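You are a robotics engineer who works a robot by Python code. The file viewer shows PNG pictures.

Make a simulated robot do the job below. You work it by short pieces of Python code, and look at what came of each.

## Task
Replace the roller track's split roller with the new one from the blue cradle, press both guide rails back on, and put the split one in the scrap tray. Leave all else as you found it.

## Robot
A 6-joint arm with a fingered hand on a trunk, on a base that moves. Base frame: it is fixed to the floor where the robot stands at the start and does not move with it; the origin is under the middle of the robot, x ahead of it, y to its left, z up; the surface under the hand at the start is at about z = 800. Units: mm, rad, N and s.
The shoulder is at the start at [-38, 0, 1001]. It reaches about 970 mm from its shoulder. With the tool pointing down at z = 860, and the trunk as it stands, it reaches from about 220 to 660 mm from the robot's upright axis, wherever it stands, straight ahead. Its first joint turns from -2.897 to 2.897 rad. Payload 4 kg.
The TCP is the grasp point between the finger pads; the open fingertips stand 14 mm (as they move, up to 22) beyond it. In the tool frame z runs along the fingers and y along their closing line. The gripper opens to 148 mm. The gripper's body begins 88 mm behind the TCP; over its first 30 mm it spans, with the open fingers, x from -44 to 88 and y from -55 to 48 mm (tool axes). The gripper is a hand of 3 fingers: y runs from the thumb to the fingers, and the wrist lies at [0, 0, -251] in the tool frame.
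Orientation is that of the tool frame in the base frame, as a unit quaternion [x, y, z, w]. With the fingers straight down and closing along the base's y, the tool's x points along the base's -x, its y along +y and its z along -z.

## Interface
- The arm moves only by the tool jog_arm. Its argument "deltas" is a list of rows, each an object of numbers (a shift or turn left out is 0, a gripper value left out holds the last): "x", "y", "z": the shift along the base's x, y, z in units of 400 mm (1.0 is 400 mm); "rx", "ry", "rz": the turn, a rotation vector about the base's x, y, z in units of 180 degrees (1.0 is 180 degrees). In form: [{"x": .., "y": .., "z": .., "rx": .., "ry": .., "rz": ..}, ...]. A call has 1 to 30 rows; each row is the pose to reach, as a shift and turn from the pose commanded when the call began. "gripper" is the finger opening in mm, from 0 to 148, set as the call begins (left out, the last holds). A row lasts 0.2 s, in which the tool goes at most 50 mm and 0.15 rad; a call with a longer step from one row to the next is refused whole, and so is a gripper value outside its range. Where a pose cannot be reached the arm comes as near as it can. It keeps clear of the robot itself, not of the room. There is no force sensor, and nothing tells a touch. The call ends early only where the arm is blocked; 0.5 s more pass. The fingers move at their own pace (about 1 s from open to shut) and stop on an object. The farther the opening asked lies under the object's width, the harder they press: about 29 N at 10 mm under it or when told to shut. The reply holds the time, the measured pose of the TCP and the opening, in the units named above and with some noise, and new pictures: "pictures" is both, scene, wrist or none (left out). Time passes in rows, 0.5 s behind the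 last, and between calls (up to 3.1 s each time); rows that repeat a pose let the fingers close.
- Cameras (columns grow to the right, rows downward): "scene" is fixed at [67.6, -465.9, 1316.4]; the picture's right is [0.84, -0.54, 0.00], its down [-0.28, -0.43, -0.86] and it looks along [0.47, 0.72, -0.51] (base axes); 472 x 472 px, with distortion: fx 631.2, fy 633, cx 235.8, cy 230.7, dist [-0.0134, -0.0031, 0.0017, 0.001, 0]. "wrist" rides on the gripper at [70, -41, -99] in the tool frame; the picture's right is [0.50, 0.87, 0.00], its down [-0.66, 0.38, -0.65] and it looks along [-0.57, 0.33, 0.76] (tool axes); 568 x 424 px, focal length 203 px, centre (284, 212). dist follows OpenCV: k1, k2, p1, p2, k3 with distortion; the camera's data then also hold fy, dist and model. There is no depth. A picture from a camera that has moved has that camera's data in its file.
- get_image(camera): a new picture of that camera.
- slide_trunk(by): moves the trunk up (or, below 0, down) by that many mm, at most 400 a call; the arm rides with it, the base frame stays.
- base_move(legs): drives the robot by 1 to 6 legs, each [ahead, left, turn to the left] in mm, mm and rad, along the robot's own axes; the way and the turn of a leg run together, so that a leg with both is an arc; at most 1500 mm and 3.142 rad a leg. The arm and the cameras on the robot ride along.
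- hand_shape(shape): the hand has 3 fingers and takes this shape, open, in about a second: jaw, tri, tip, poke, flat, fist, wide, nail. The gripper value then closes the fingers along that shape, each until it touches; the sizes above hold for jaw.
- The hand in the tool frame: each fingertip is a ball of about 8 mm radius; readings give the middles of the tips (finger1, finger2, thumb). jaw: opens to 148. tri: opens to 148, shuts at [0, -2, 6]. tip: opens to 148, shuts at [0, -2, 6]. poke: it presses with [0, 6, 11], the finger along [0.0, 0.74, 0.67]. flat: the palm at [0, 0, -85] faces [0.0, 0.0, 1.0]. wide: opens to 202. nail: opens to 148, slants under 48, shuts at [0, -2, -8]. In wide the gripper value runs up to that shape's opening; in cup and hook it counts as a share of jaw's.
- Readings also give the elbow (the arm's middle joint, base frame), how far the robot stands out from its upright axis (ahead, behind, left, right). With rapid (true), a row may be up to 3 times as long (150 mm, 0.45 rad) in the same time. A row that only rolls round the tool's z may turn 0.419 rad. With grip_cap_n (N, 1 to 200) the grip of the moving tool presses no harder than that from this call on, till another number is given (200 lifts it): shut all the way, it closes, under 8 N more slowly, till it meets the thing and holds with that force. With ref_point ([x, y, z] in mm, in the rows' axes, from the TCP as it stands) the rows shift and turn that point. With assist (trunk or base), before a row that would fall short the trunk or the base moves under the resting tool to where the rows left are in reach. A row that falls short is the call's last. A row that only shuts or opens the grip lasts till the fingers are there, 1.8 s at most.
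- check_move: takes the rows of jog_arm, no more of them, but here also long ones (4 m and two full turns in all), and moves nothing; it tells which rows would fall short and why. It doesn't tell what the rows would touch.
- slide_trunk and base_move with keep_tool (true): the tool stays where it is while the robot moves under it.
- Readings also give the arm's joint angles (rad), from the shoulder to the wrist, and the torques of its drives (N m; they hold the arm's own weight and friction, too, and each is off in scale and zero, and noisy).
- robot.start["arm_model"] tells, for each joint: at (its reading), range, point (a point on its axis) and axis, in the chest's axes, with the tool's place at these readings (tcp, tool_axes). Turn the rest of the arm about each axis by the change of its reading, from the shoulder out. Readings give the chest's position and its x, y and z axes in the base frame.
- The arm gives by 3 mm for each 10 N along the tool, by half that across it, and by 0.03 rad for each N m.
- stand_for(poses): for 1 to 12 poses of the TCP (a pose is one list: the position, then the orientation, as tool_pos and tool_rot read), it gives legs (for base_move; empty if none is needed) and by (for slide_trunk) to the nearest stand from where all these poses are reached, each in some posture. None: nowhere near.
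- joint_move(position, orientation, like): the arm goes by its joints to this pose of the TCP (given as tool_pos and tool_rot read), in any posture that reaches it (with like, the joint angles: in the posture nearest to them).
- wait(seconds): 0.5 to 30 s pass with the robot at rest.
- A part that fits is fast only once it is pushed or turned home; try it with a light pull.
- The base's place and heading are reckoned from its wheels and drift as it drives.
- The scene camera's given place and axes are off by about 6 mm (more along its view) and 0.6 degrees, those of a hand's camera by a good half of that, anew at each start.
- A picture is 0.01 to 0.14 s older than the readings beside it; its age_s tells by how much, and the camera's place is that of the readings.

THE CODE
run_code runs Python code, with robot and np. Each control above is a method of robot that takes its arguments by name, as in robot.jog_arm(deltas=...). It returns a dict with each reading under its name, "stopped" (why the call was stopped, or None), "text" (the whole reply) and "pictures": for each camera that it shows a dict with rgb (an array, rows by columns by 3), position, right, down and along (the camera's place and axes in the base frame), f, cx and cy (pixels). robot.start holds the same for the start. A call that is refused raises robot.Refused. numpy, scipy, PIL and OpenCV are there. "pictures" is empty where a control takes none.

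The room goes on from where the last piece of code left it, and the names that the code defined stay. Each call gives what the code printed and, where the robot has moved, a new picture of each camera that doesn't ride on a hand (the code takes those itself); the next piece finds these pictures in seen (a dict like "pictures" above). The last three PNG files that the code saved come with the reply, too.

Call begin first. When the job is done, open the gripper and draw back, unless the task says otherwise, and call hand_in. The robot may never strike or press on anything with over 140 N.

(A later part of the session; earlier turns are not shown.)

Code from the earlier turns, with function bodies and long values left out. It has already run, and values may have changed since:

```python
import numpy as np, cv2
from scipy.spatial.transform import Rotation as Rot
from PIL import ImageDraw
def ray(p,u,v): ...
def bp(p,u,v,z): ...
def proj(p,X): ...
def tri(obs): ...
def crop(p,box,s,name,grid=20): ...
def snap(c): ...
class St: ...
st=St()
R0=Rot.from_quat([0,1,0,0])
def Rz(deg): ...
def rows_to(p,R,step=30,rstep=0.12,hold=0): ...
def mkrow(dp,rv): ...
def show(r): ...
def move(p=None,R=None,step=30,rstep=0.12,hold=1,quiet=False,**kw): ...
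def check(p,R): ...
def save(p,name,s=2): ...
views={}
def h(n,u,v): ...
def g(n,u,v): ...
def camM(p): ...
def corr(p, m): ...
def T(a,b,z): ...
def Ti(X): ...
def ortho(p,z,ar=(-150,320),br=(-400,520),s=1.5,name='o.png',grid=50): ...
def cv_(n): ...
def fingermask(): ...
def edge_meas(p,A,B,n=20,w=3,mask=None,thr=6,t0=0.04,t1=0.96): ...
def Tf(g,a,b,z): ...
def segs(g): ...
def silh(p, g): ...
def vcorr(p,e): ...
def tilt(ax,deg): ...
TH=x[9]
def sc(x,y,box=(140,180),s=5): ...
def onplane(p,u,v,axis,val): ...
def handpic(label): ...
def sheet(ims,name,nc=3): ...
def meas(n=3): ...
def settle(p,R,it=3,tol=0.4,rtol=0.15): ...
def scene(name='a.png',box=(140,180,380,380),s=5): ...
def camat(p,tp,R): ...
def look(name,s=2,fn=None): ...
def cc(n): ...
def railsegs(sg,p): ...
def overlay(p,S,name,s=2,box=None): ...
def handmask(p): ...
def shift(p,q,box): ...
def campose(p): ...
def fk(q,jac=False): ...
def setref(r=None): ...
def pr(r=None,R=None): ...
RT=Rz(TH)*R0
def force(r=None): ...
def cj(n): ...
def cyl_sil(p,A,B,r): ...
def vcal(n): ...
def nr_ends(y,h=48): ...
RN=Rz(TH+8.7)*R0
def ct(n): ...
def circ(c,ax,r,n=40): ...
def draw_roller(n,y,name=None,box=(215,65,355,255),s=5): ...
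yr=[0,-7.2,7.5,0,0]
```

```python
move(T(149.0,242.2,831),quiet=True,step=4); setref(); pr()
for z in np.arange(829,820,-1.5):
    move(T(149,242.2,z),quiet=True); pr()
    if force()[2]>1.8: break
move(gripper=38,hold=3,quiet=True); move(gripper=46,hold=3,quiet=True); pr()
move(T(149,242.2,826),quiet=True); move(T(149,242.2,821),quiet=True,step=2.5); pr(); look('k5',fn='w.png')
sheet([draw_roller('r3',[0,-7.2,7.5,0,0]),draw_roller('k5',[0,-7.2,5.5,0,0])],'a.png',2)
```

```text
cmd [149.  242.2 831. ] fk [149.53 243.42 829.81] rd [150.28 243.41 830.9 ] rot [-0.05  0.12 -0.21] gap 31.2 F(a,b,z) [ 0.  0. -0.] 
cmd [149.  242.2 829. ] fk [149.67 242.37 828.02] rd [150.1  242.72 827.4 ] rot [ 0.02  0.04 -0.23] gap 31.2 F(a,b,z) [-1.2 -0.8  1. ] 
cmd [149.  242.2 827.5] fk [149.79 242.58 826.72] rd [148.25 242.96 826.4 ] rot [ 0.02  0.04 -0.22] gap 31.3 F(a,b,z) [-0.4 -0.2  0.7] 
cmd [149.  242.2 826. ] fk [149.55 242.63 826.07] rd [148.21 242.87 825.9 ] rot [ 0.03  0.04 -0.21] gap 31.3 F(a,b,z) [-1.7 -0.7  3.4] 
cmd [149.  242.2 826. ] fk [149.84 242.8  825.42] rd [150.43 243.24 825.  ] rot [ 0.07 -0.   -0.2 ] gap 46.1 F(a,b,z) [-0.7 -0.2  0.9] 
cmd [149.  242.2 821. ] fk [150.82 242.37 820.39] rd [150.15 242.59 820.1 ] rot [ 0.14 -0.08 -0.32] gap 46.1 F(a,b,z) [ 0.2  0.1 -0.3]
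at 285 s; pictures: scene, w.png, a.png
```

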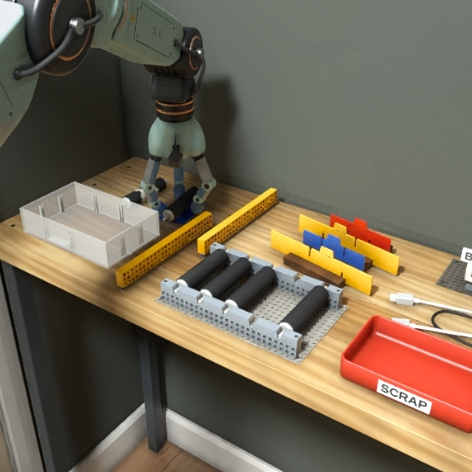

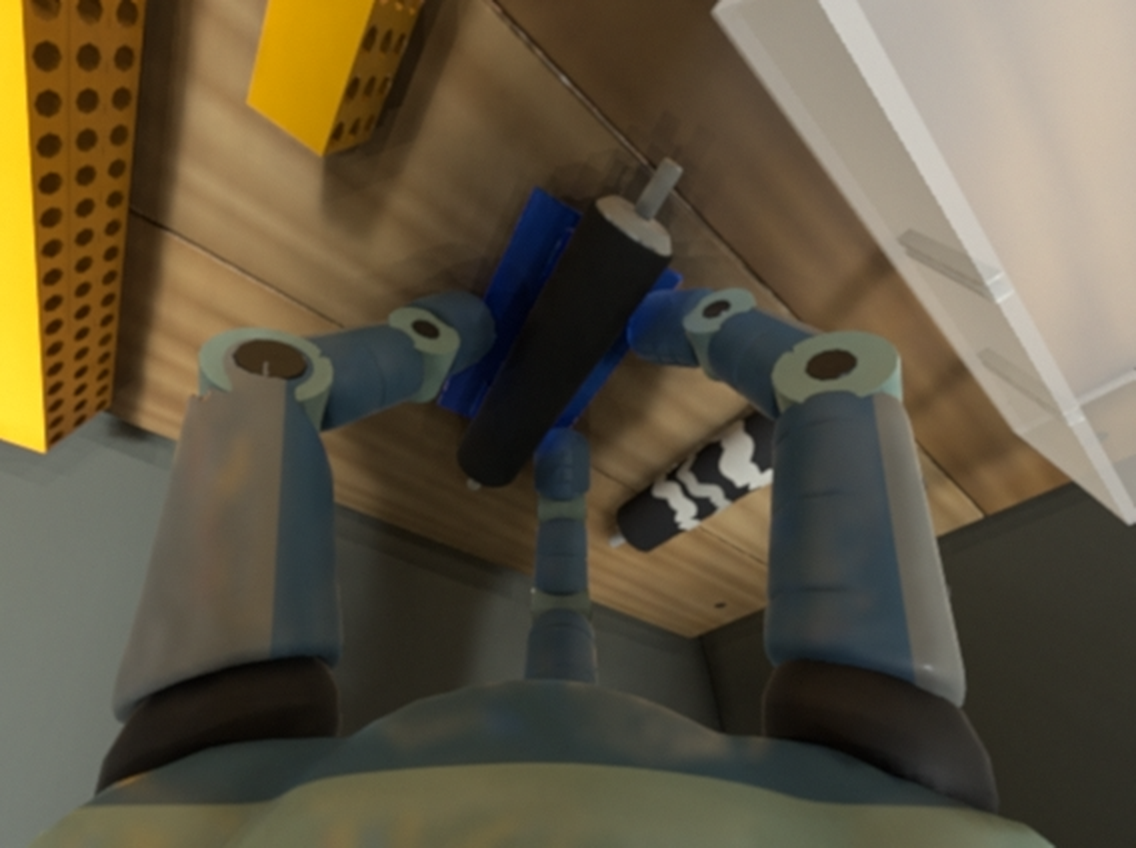

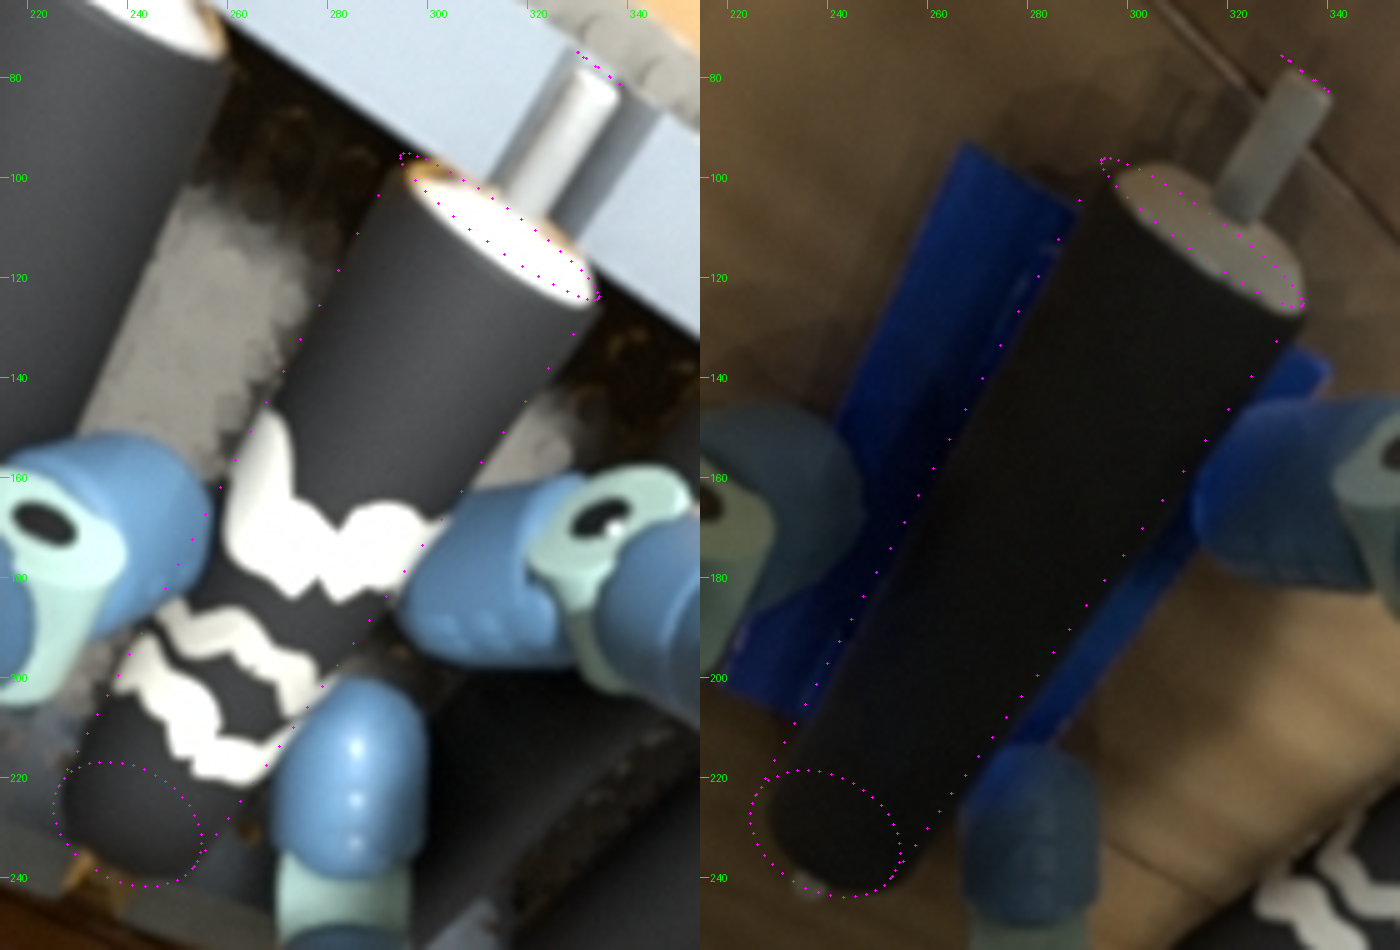

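```python
setref(); move(gripper=38,hold=4,quiet=True); pr()
move(gripper=30,hold=5,quiet=True); pr(); print(st.last['fingertips'])
for z in (824,829,842): move(T(149.0,242.2,z),quiet=True,step=2.5); pr()
look('k6',fn='w.png'); print(st.last['fingertips'])
robot.wait(seconds=4); look('k7',fn='w.png'); print(st.last['fingertips'],st.last['finger_gap'])
print(shift(views['k6'],views['k7'],(290,70,345,130)),shift(views['k6'],views['k7'],(222,205,262,245)))
sheet([draw_roller('r5',[0,-7.2,7.5,0,0]),draw_roller('k7',[0,-7.2,5.5,0,0])],'a.png',2)
```

```text
cmd [149.  242.2 821. ] fk [150.1  243.56 820.54] rd [150.02 242.54 820.4 ] rot [ 0.09  0.01 -0.2 ] gap 36.8 F(a,b,z) [-0.7  0.2  1.1] 
cmd [149.  242.2 821. ] fk [150.1  243.56 820.54] rd [150.02 242.54 820.2 ] rot [ 0.09  0.01 -0.2 ] gap 30.2 F(a,b,z) [-1.   0.1  0.7] 
[[10.3, 10.7, 3.4], [-11.7, 10.8, 2.8], [-0.1, -23.2, 4.7]]
cmd [149.  242.2 824. ] fk [149.82 243.15 822.81] rd [150.51 242.66 824.2 ] rot [ 0.04  0.05 -0.17] gap 29.8 F(a,b,z) [-0.8  0.2  0.7] 
cmd [149.  242.2 829. ] fk [149.43 242.42 827.37] rd [150.15 241.29 827.6 ] rot [ 0.02  0.04 -0.22] gap 30.2 F(a,b,z) [-1.5 -0.2  1.4] 
cmd [149.  242.2 842. ] fk [149.83 242.11 841.22] rd [149.33 240.66 840.4 ] rot [ 0.01  0.03 -0.2 ] gap 30.2 F(a,b,z) [-1.7 -0.1  1.2] 
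[[19.6, 12.2, 5.8], [-19.0, 13.0, 6.4], [-0.7, -22.7, 5.6]]
[[19.6, 12.2, 5.8], [-19.0, 13.0, 6.4], [-0.7, -22.7, 5.6]] 30.2
[-0.   -0.01] [ 0.02 -0.02]
at 297 s; pictures: scene, w.png, a.png
```

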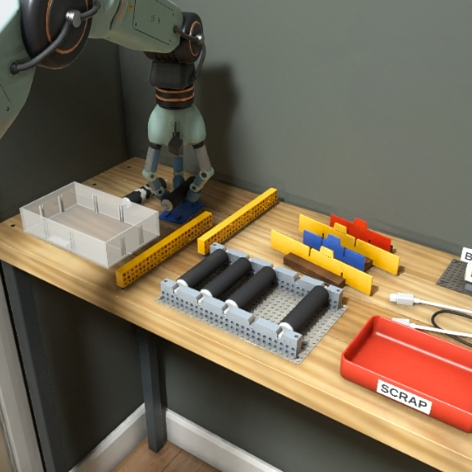

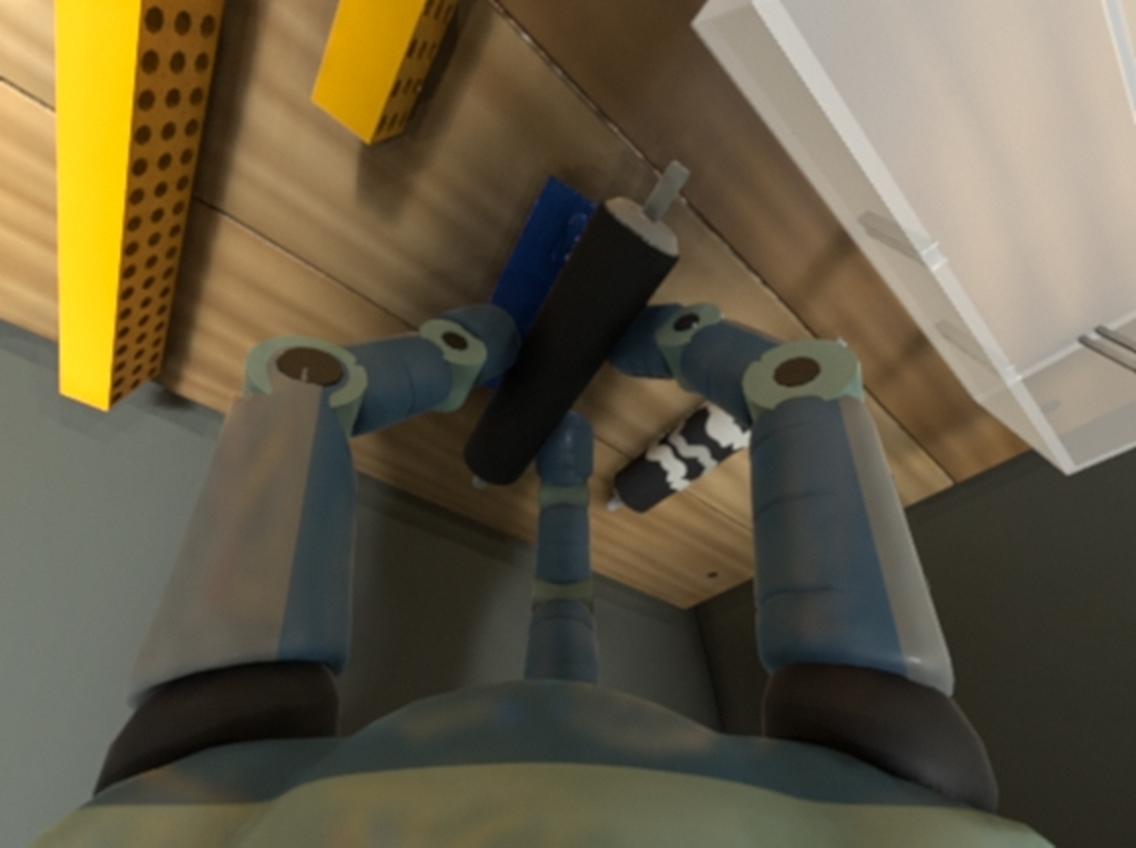

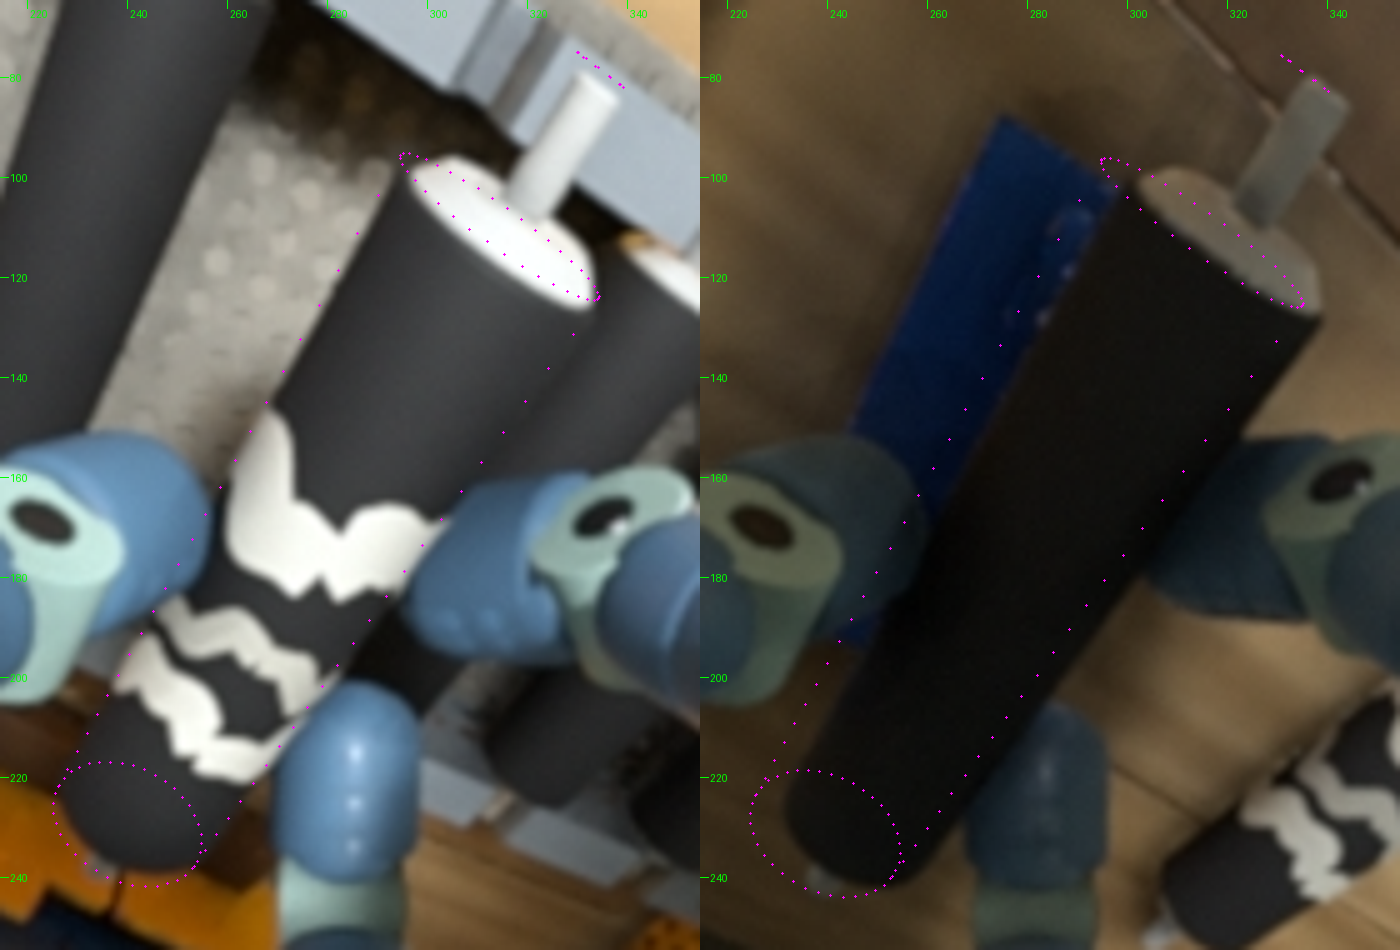

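```python
move(T(149.0,242.2,827),quiet=True,step=4); pr(); print(st.last['fingertips'])
move(gripper=26,hold=6,quiet=True); pr(); print(st.last['fingertips']); look('k8',fn='w.png')
robot.wait(seconds=3); move(T(149.0,242.2,842),quiet=True,step=3); look('k9',fn='w.png'); print(st.last['fingertips'],st.last['finger_gap'])
print(shift(views['k8'],views['k9'],(300,70,350,130)),shift(views['k8'],views['k9'],(228,205,262,245)))
sheet([draw_roller('k8',[0,-5.1,6,0,0]),draw_roller('k9',[0,-5.1,6,0,0])],'a.png',2)
```

```text
cmd [149.  242.2 827. ] fk [150.66 242.97 825.1 ] rd [150.21 242.46 825.1 ] rot [ 0.02  0.04 -0.22] gap 30.2 F(a,b,z) [ 0.1  0.4 -0.3] 
[[19.6, 12.2, 5.8], [-19.0, 13.0, 6.4], [-0.7, -22.7, 5.6]]
cmd [149.  242.2 827. ] fk [150.67 242.86 826.08] rd [150.21 242.46 825.5 ] rot [ 0.05 -0.01 -0.23] gap 26.6 F(a,b,z) [-0.9  0.2  0.6] 
[[10.3, 9.1, 2.6], [-10.7, 10.3, 2.7], [0.0, -21.6, 6.6]]
[[16.1, 11.3, 4.7], [-16.0, 10.8, 5.6], [0.4, -21.9, 6.5]] 26.3
[-0.54 -1.07] [ 0.11 -0.74]
at 306 s; pictures: scene, w.png, a.png
```

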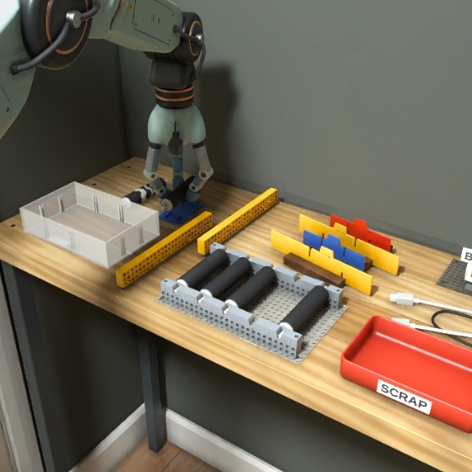

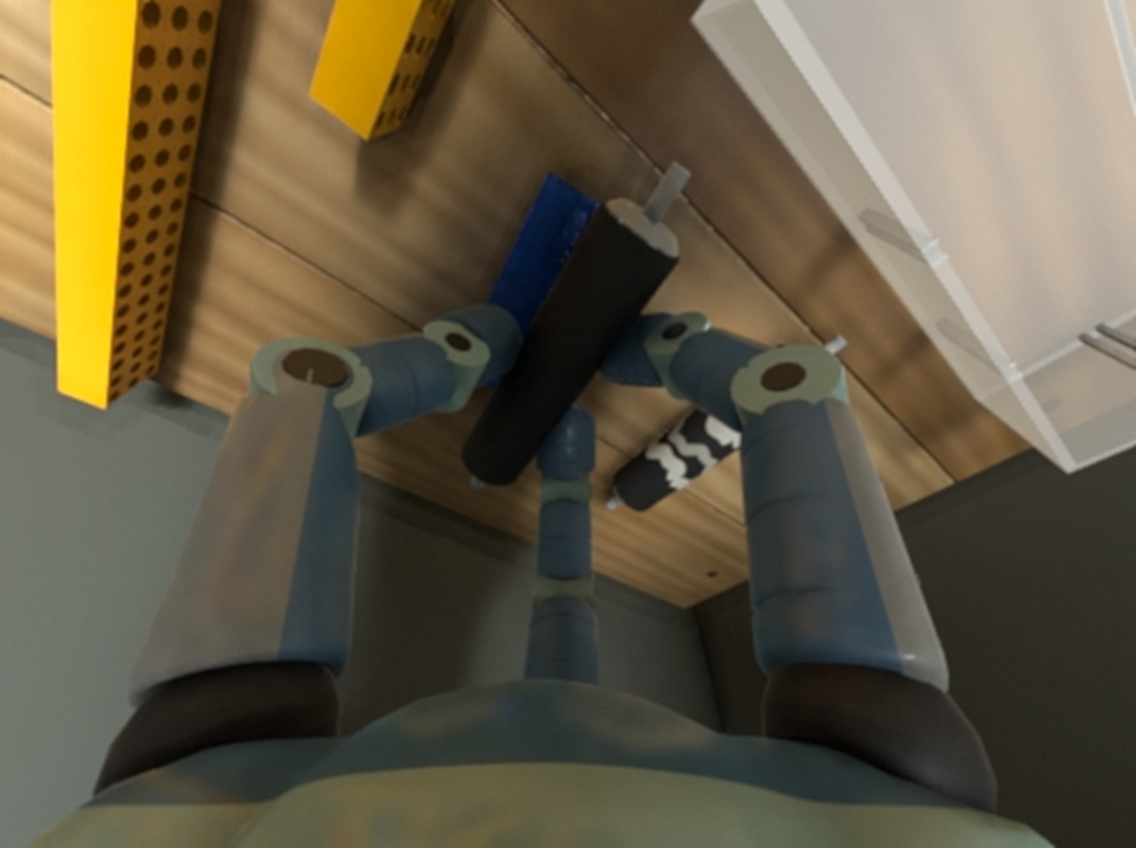

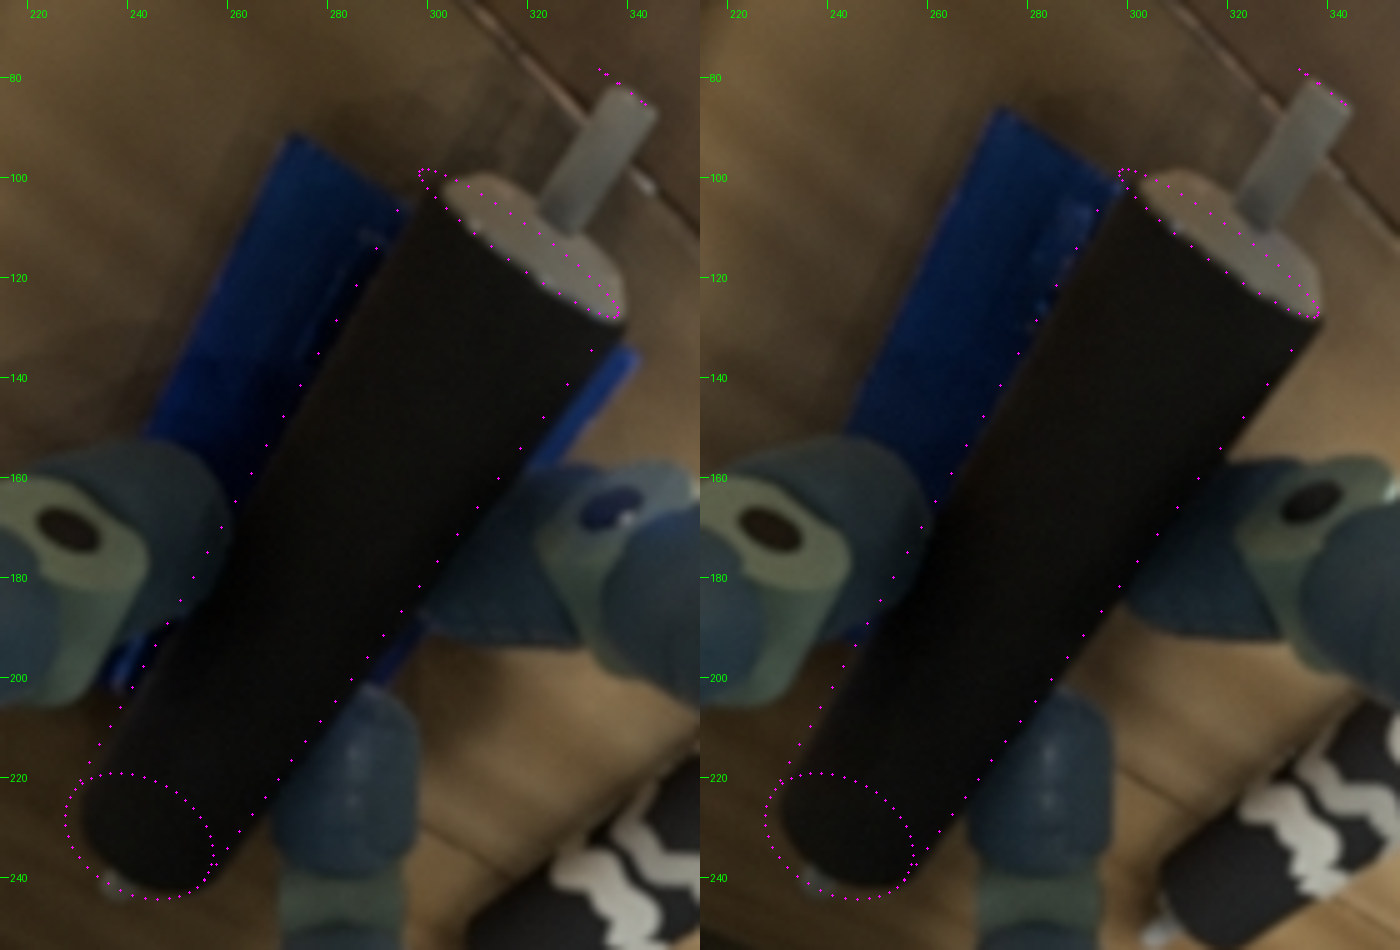

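```python
move(T(149,242,885),quiet=True,step=10)
move(T(60,60,885),RT,quiet=True,step=20,hold=0)
move(T(0,-36.4,880),RT,quiet=True,step=20)
move(T(0,-36.4,846),RT,quiet=True,step=6); pr(); setref(); look('m0',fn='w.png'); print(st.last['fingertips'])
sheet([draw_roller('r4',[0,-7.2,7.5,0,0]),draw_roller('m0',[0,-4.7,6,0,0])],'a.png',2)
Sn=scene('b.png',box=(220,210,380,370),s=6)
```

```text
cmd [ -0.  -36.4 846. ] fk [  1.44 -36.99 845.23] rd [  1.88 -36.38 843.9 ] rot [-0.11 -0.01 -0.13] gap 27.2 F(a,b,z) [-2.6  3.9 11.1] 
[[16.1, 11.3, 4.7], [-16.0, 10.8, 5.6], [0.1, -21.6, 6.4]]
at 314 s; pictures: scene, w.png, a.png, b.png
```

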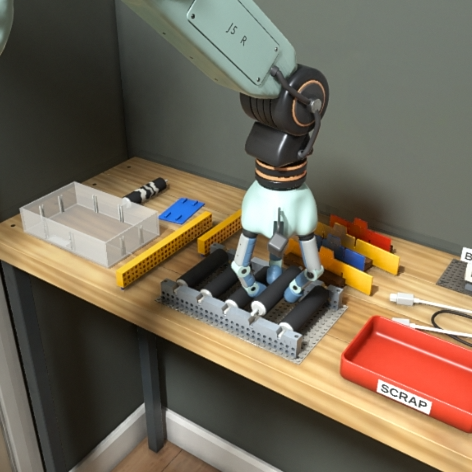

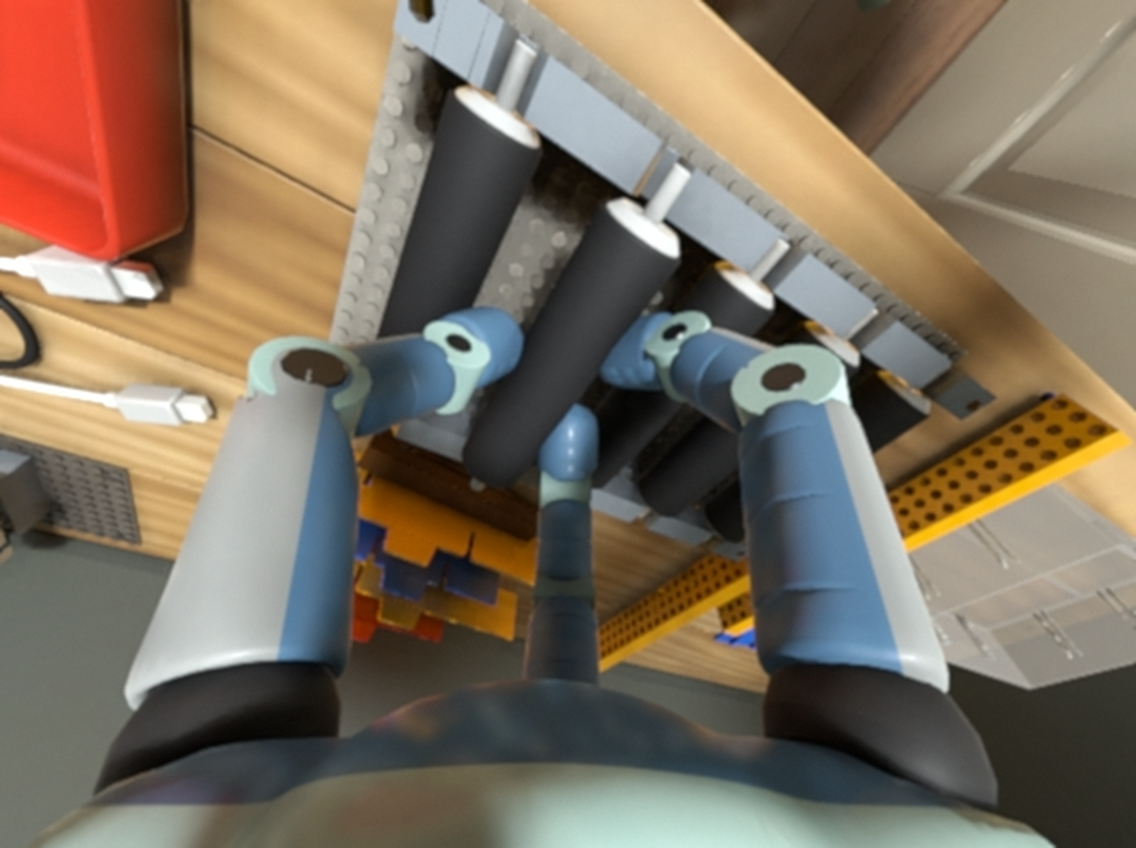

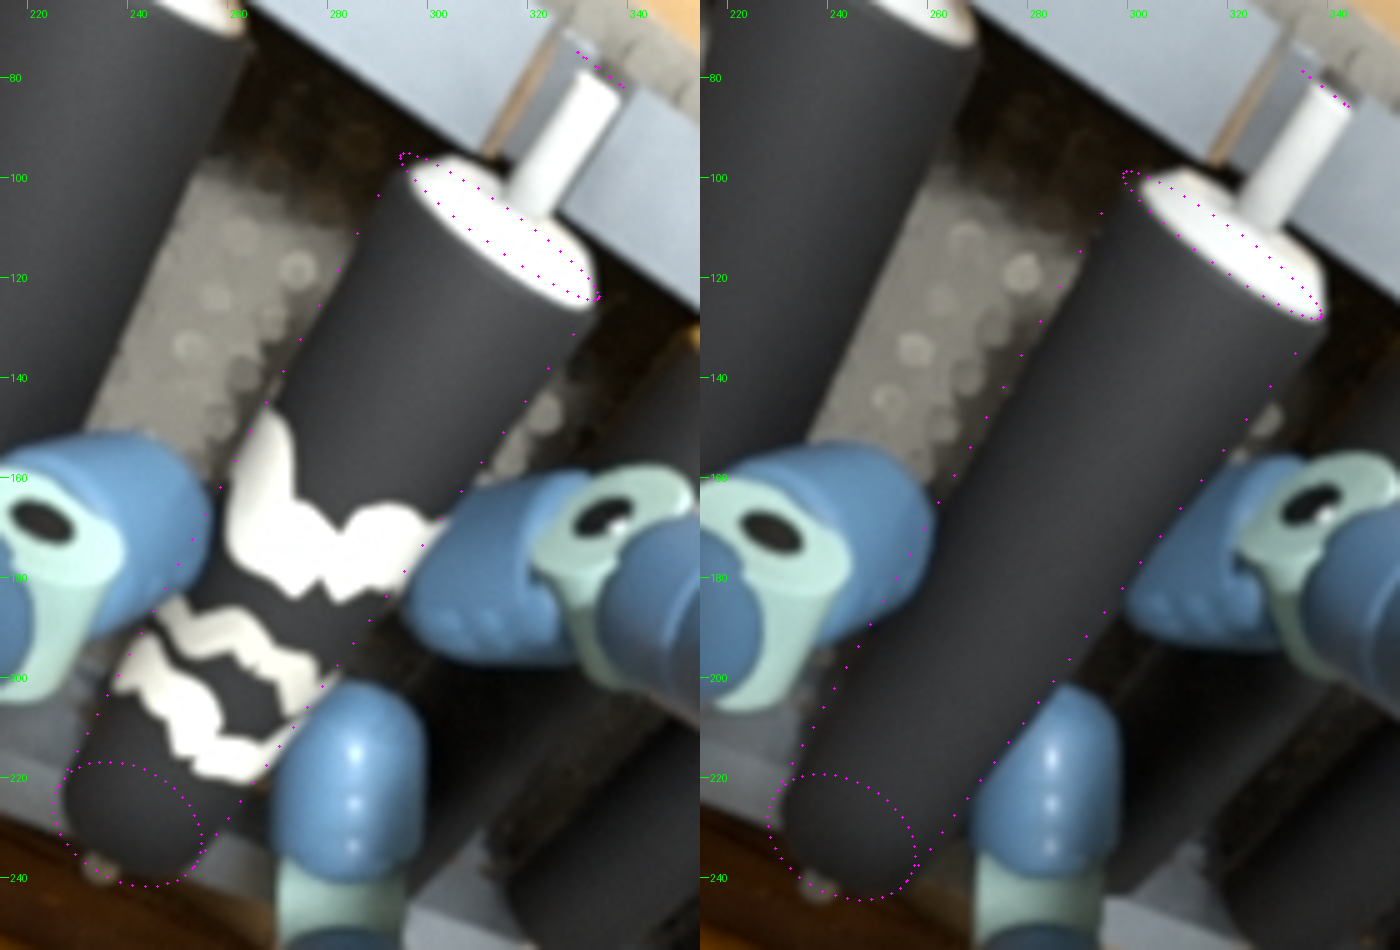

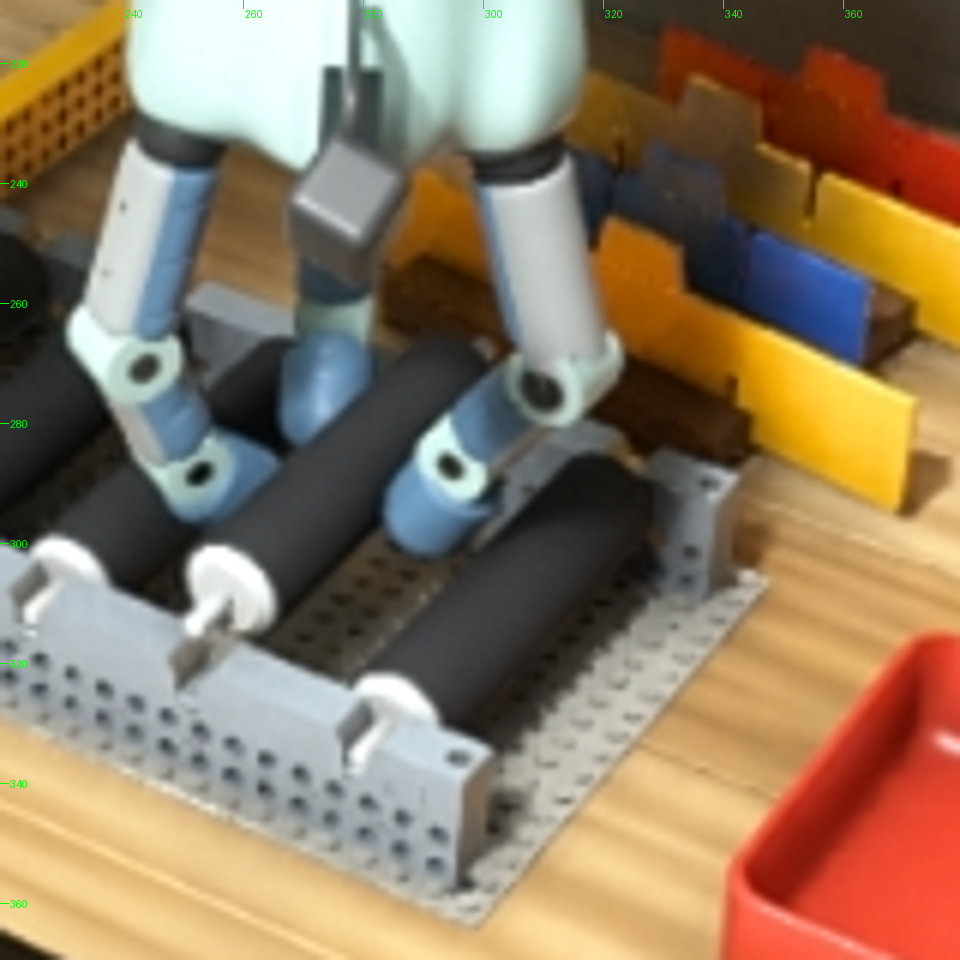

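```python
for z in (842,839,837,835,833,831.5,830):
    move(T(-0.8,-35.4,z),quiet=True,step=3); pr()
    if z==837: look('m1')
    if force()[2]>2.5: break
look('m2'); print(st.last['fingertips'])
Sn=scene('b.png',box=(220,210,380,370),s=6)
```

```text
cmd [ -0.8 -35.4 842. ] fk [  0.47 -36.55 841.21] rd [  0.29 -36.79 840.8 ] rot [-0.09 -0.01 -0.11] gap 27.2 F(a,b,z) [-1.2  0.6  1.7] 
cmd [ -0.8 -35.4 839. ] fk [ -0.21 -35.49 838.03] rd [ -0.9  -35.75 838.6 ] rot [-0.14 -0.02 -0.02] gap 27.2 F(a,b,z) [-0.1  0.7  1.1] 
cmd [ -0.8 -35.4 837. ] fk [ -0.05 -35.44 835.71] rd [  0.33 -36.7  837.2 ] rot [-0.14 -0.02 -0.01] gap 27.2 F(a,b,z) [0.1 0.5 0.7] 
cmd [ -0.8 -35.4 835. ] fk [  0.21 -35.45 834.17] rd [  0.55 -35.92 833.5 ] rot [-0.13 -0.02 -0.01] gap 27.2 F(a,b,z) [-0.2  0.8  0.9] 
cmd [ -0.8 -35.4 833. ] fk [ -0.44 -34.66 833.08] rd [ -0.35 -35.22 833.1 ] rot [-0.11 -0.02 -0.06] gap 27.3 F(a,b,z) [ 0.9 -0.3  2. ] 
cmd [ -0.8 -35.4 831.5] fk [ -0.39 -34.79 831.04] rd [  0.15 -35.32 831.5 ] rot [-0.16  0.03 -0.02] gap 27.2 F(a,b,z) [ 1.4 -1.4  1.5] 
cmd [ -0.8 -35.4 830. ] fk [ -0.41 -35.06 828.95] rd [ -0.05 -36.32 830.  ] rot [-0.11 -0.02 -0.1 ] gap 27.0 F(a,b,z) [ 0.5 -0.9  1.7] 
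[[16.0, 10.5, 4.9], [-16.5, 11.5, 4.5], [0.0, -22.7, 6.2]]
at 319 s; pictures: scene, v_m1.png, v_m2.png, b.png
```

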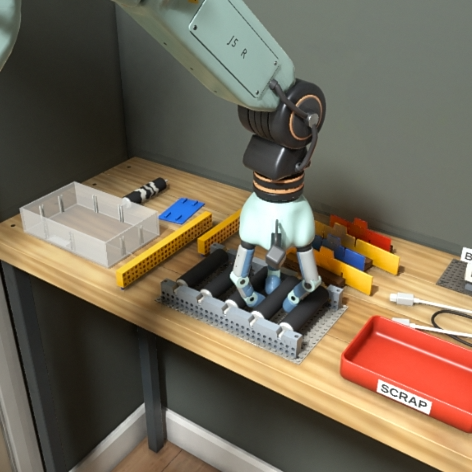

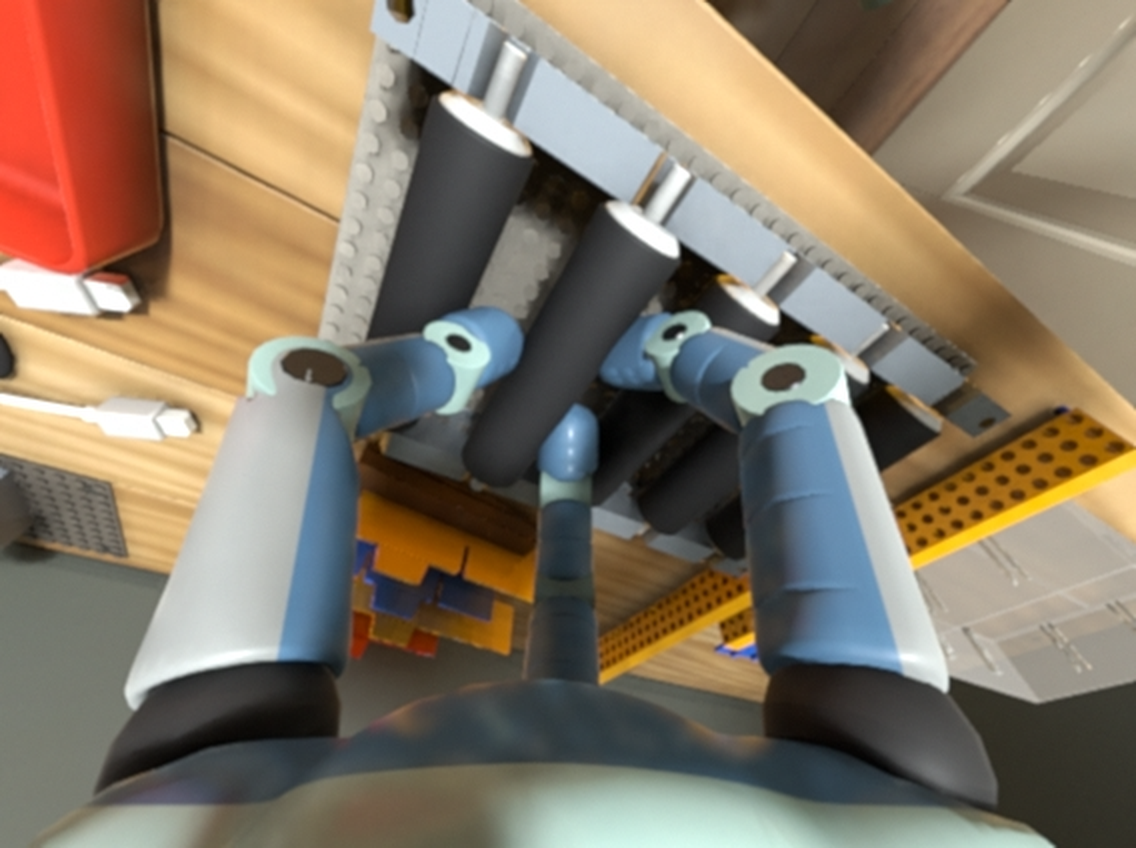

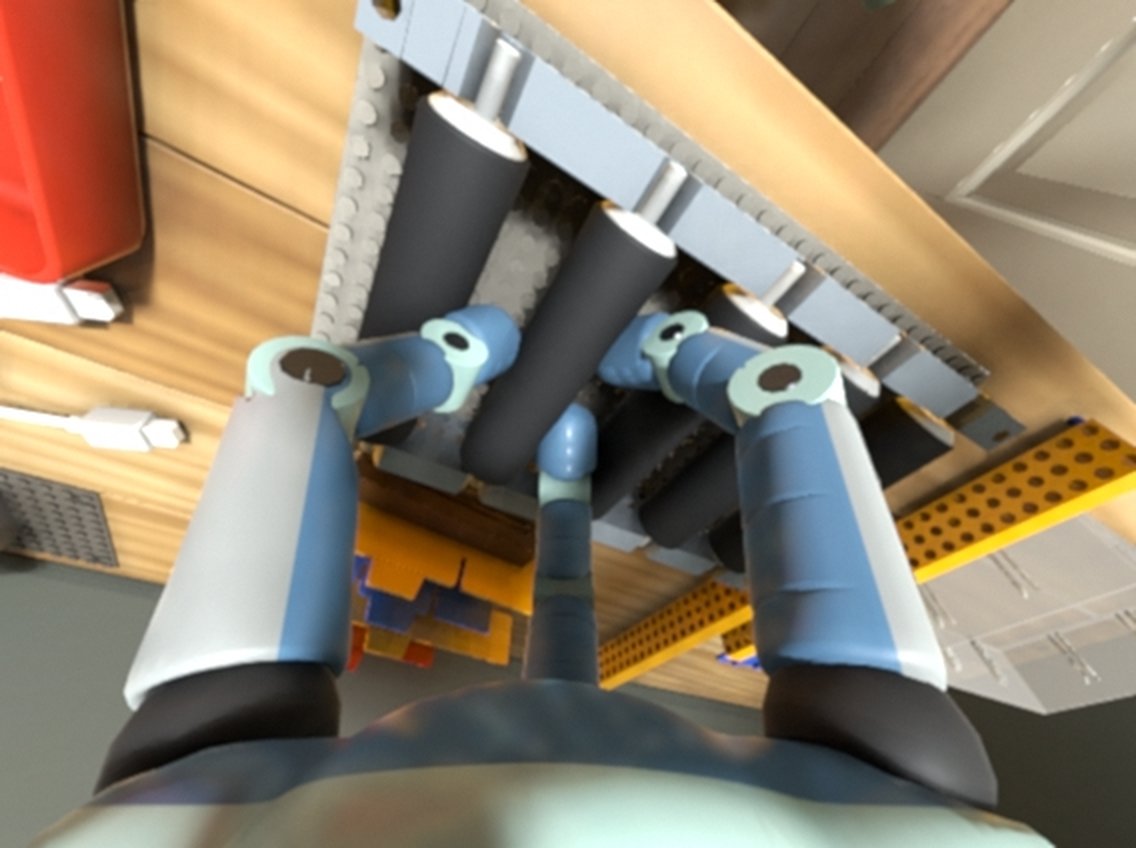

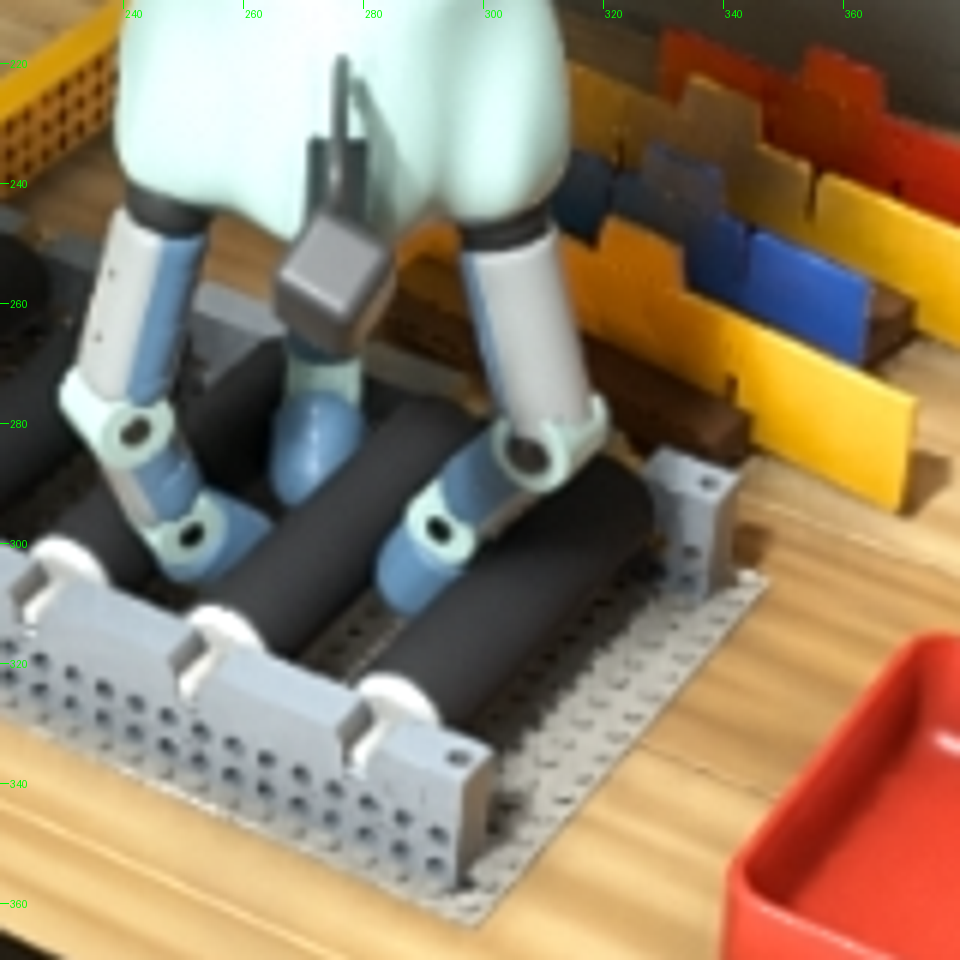

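```python
move(gripper=35,hold=4,quiet=True); pr(); print(st.last['fingertips'])
move(T(-0.8,-34.4,833),quiet=True,step=2); pr()
move(gripper=39,hold=3,quiet=True)
move(T(-0.8,-34.4,848),quiet=True,step=3); pr(); look('m3')
move(T(0,-34,900),RT,quiet=True,gripper=42); look('m4')
Sn=scene('b.png',box=(140,200,380,380),s=5)
```

```text
cmd [ -0.8 -35.4 830. ] fk [ -0.   -33.75 830.51] rd [  0.41 -34.45 831.5 ] rot [-0.12 -0.08 -0.07] gap 33.6 F(a,b,z) [0.2 3.1 4. ] 
[[19.0, 11.8, 4.8], [-19.5, 11.8, 4.4], [-0.2, -25.4, 5.8]]
cmd [ -0.8 -34.4 833. ] fk [  0.43 -33.28 833.68] rd [  0.35 -32.8  835.6 ] rot [-0.2  -0.04 -0.12] gap 36.3 F(a,b,z) [-1.6  2.7  4.7] 
cmd [ -0.8 -34.4 848. ] fk [  0.66 -34.48 847.75] rd [  1.66 -35.09 848.2 ] rot [-0.14 -0.03 -0.  ] gap 38.7 F(a,b,z) [-0.9  0.8  2.2]
at 327 s; pictures: scene, v_m3.png, v_m4.png, b.png
```

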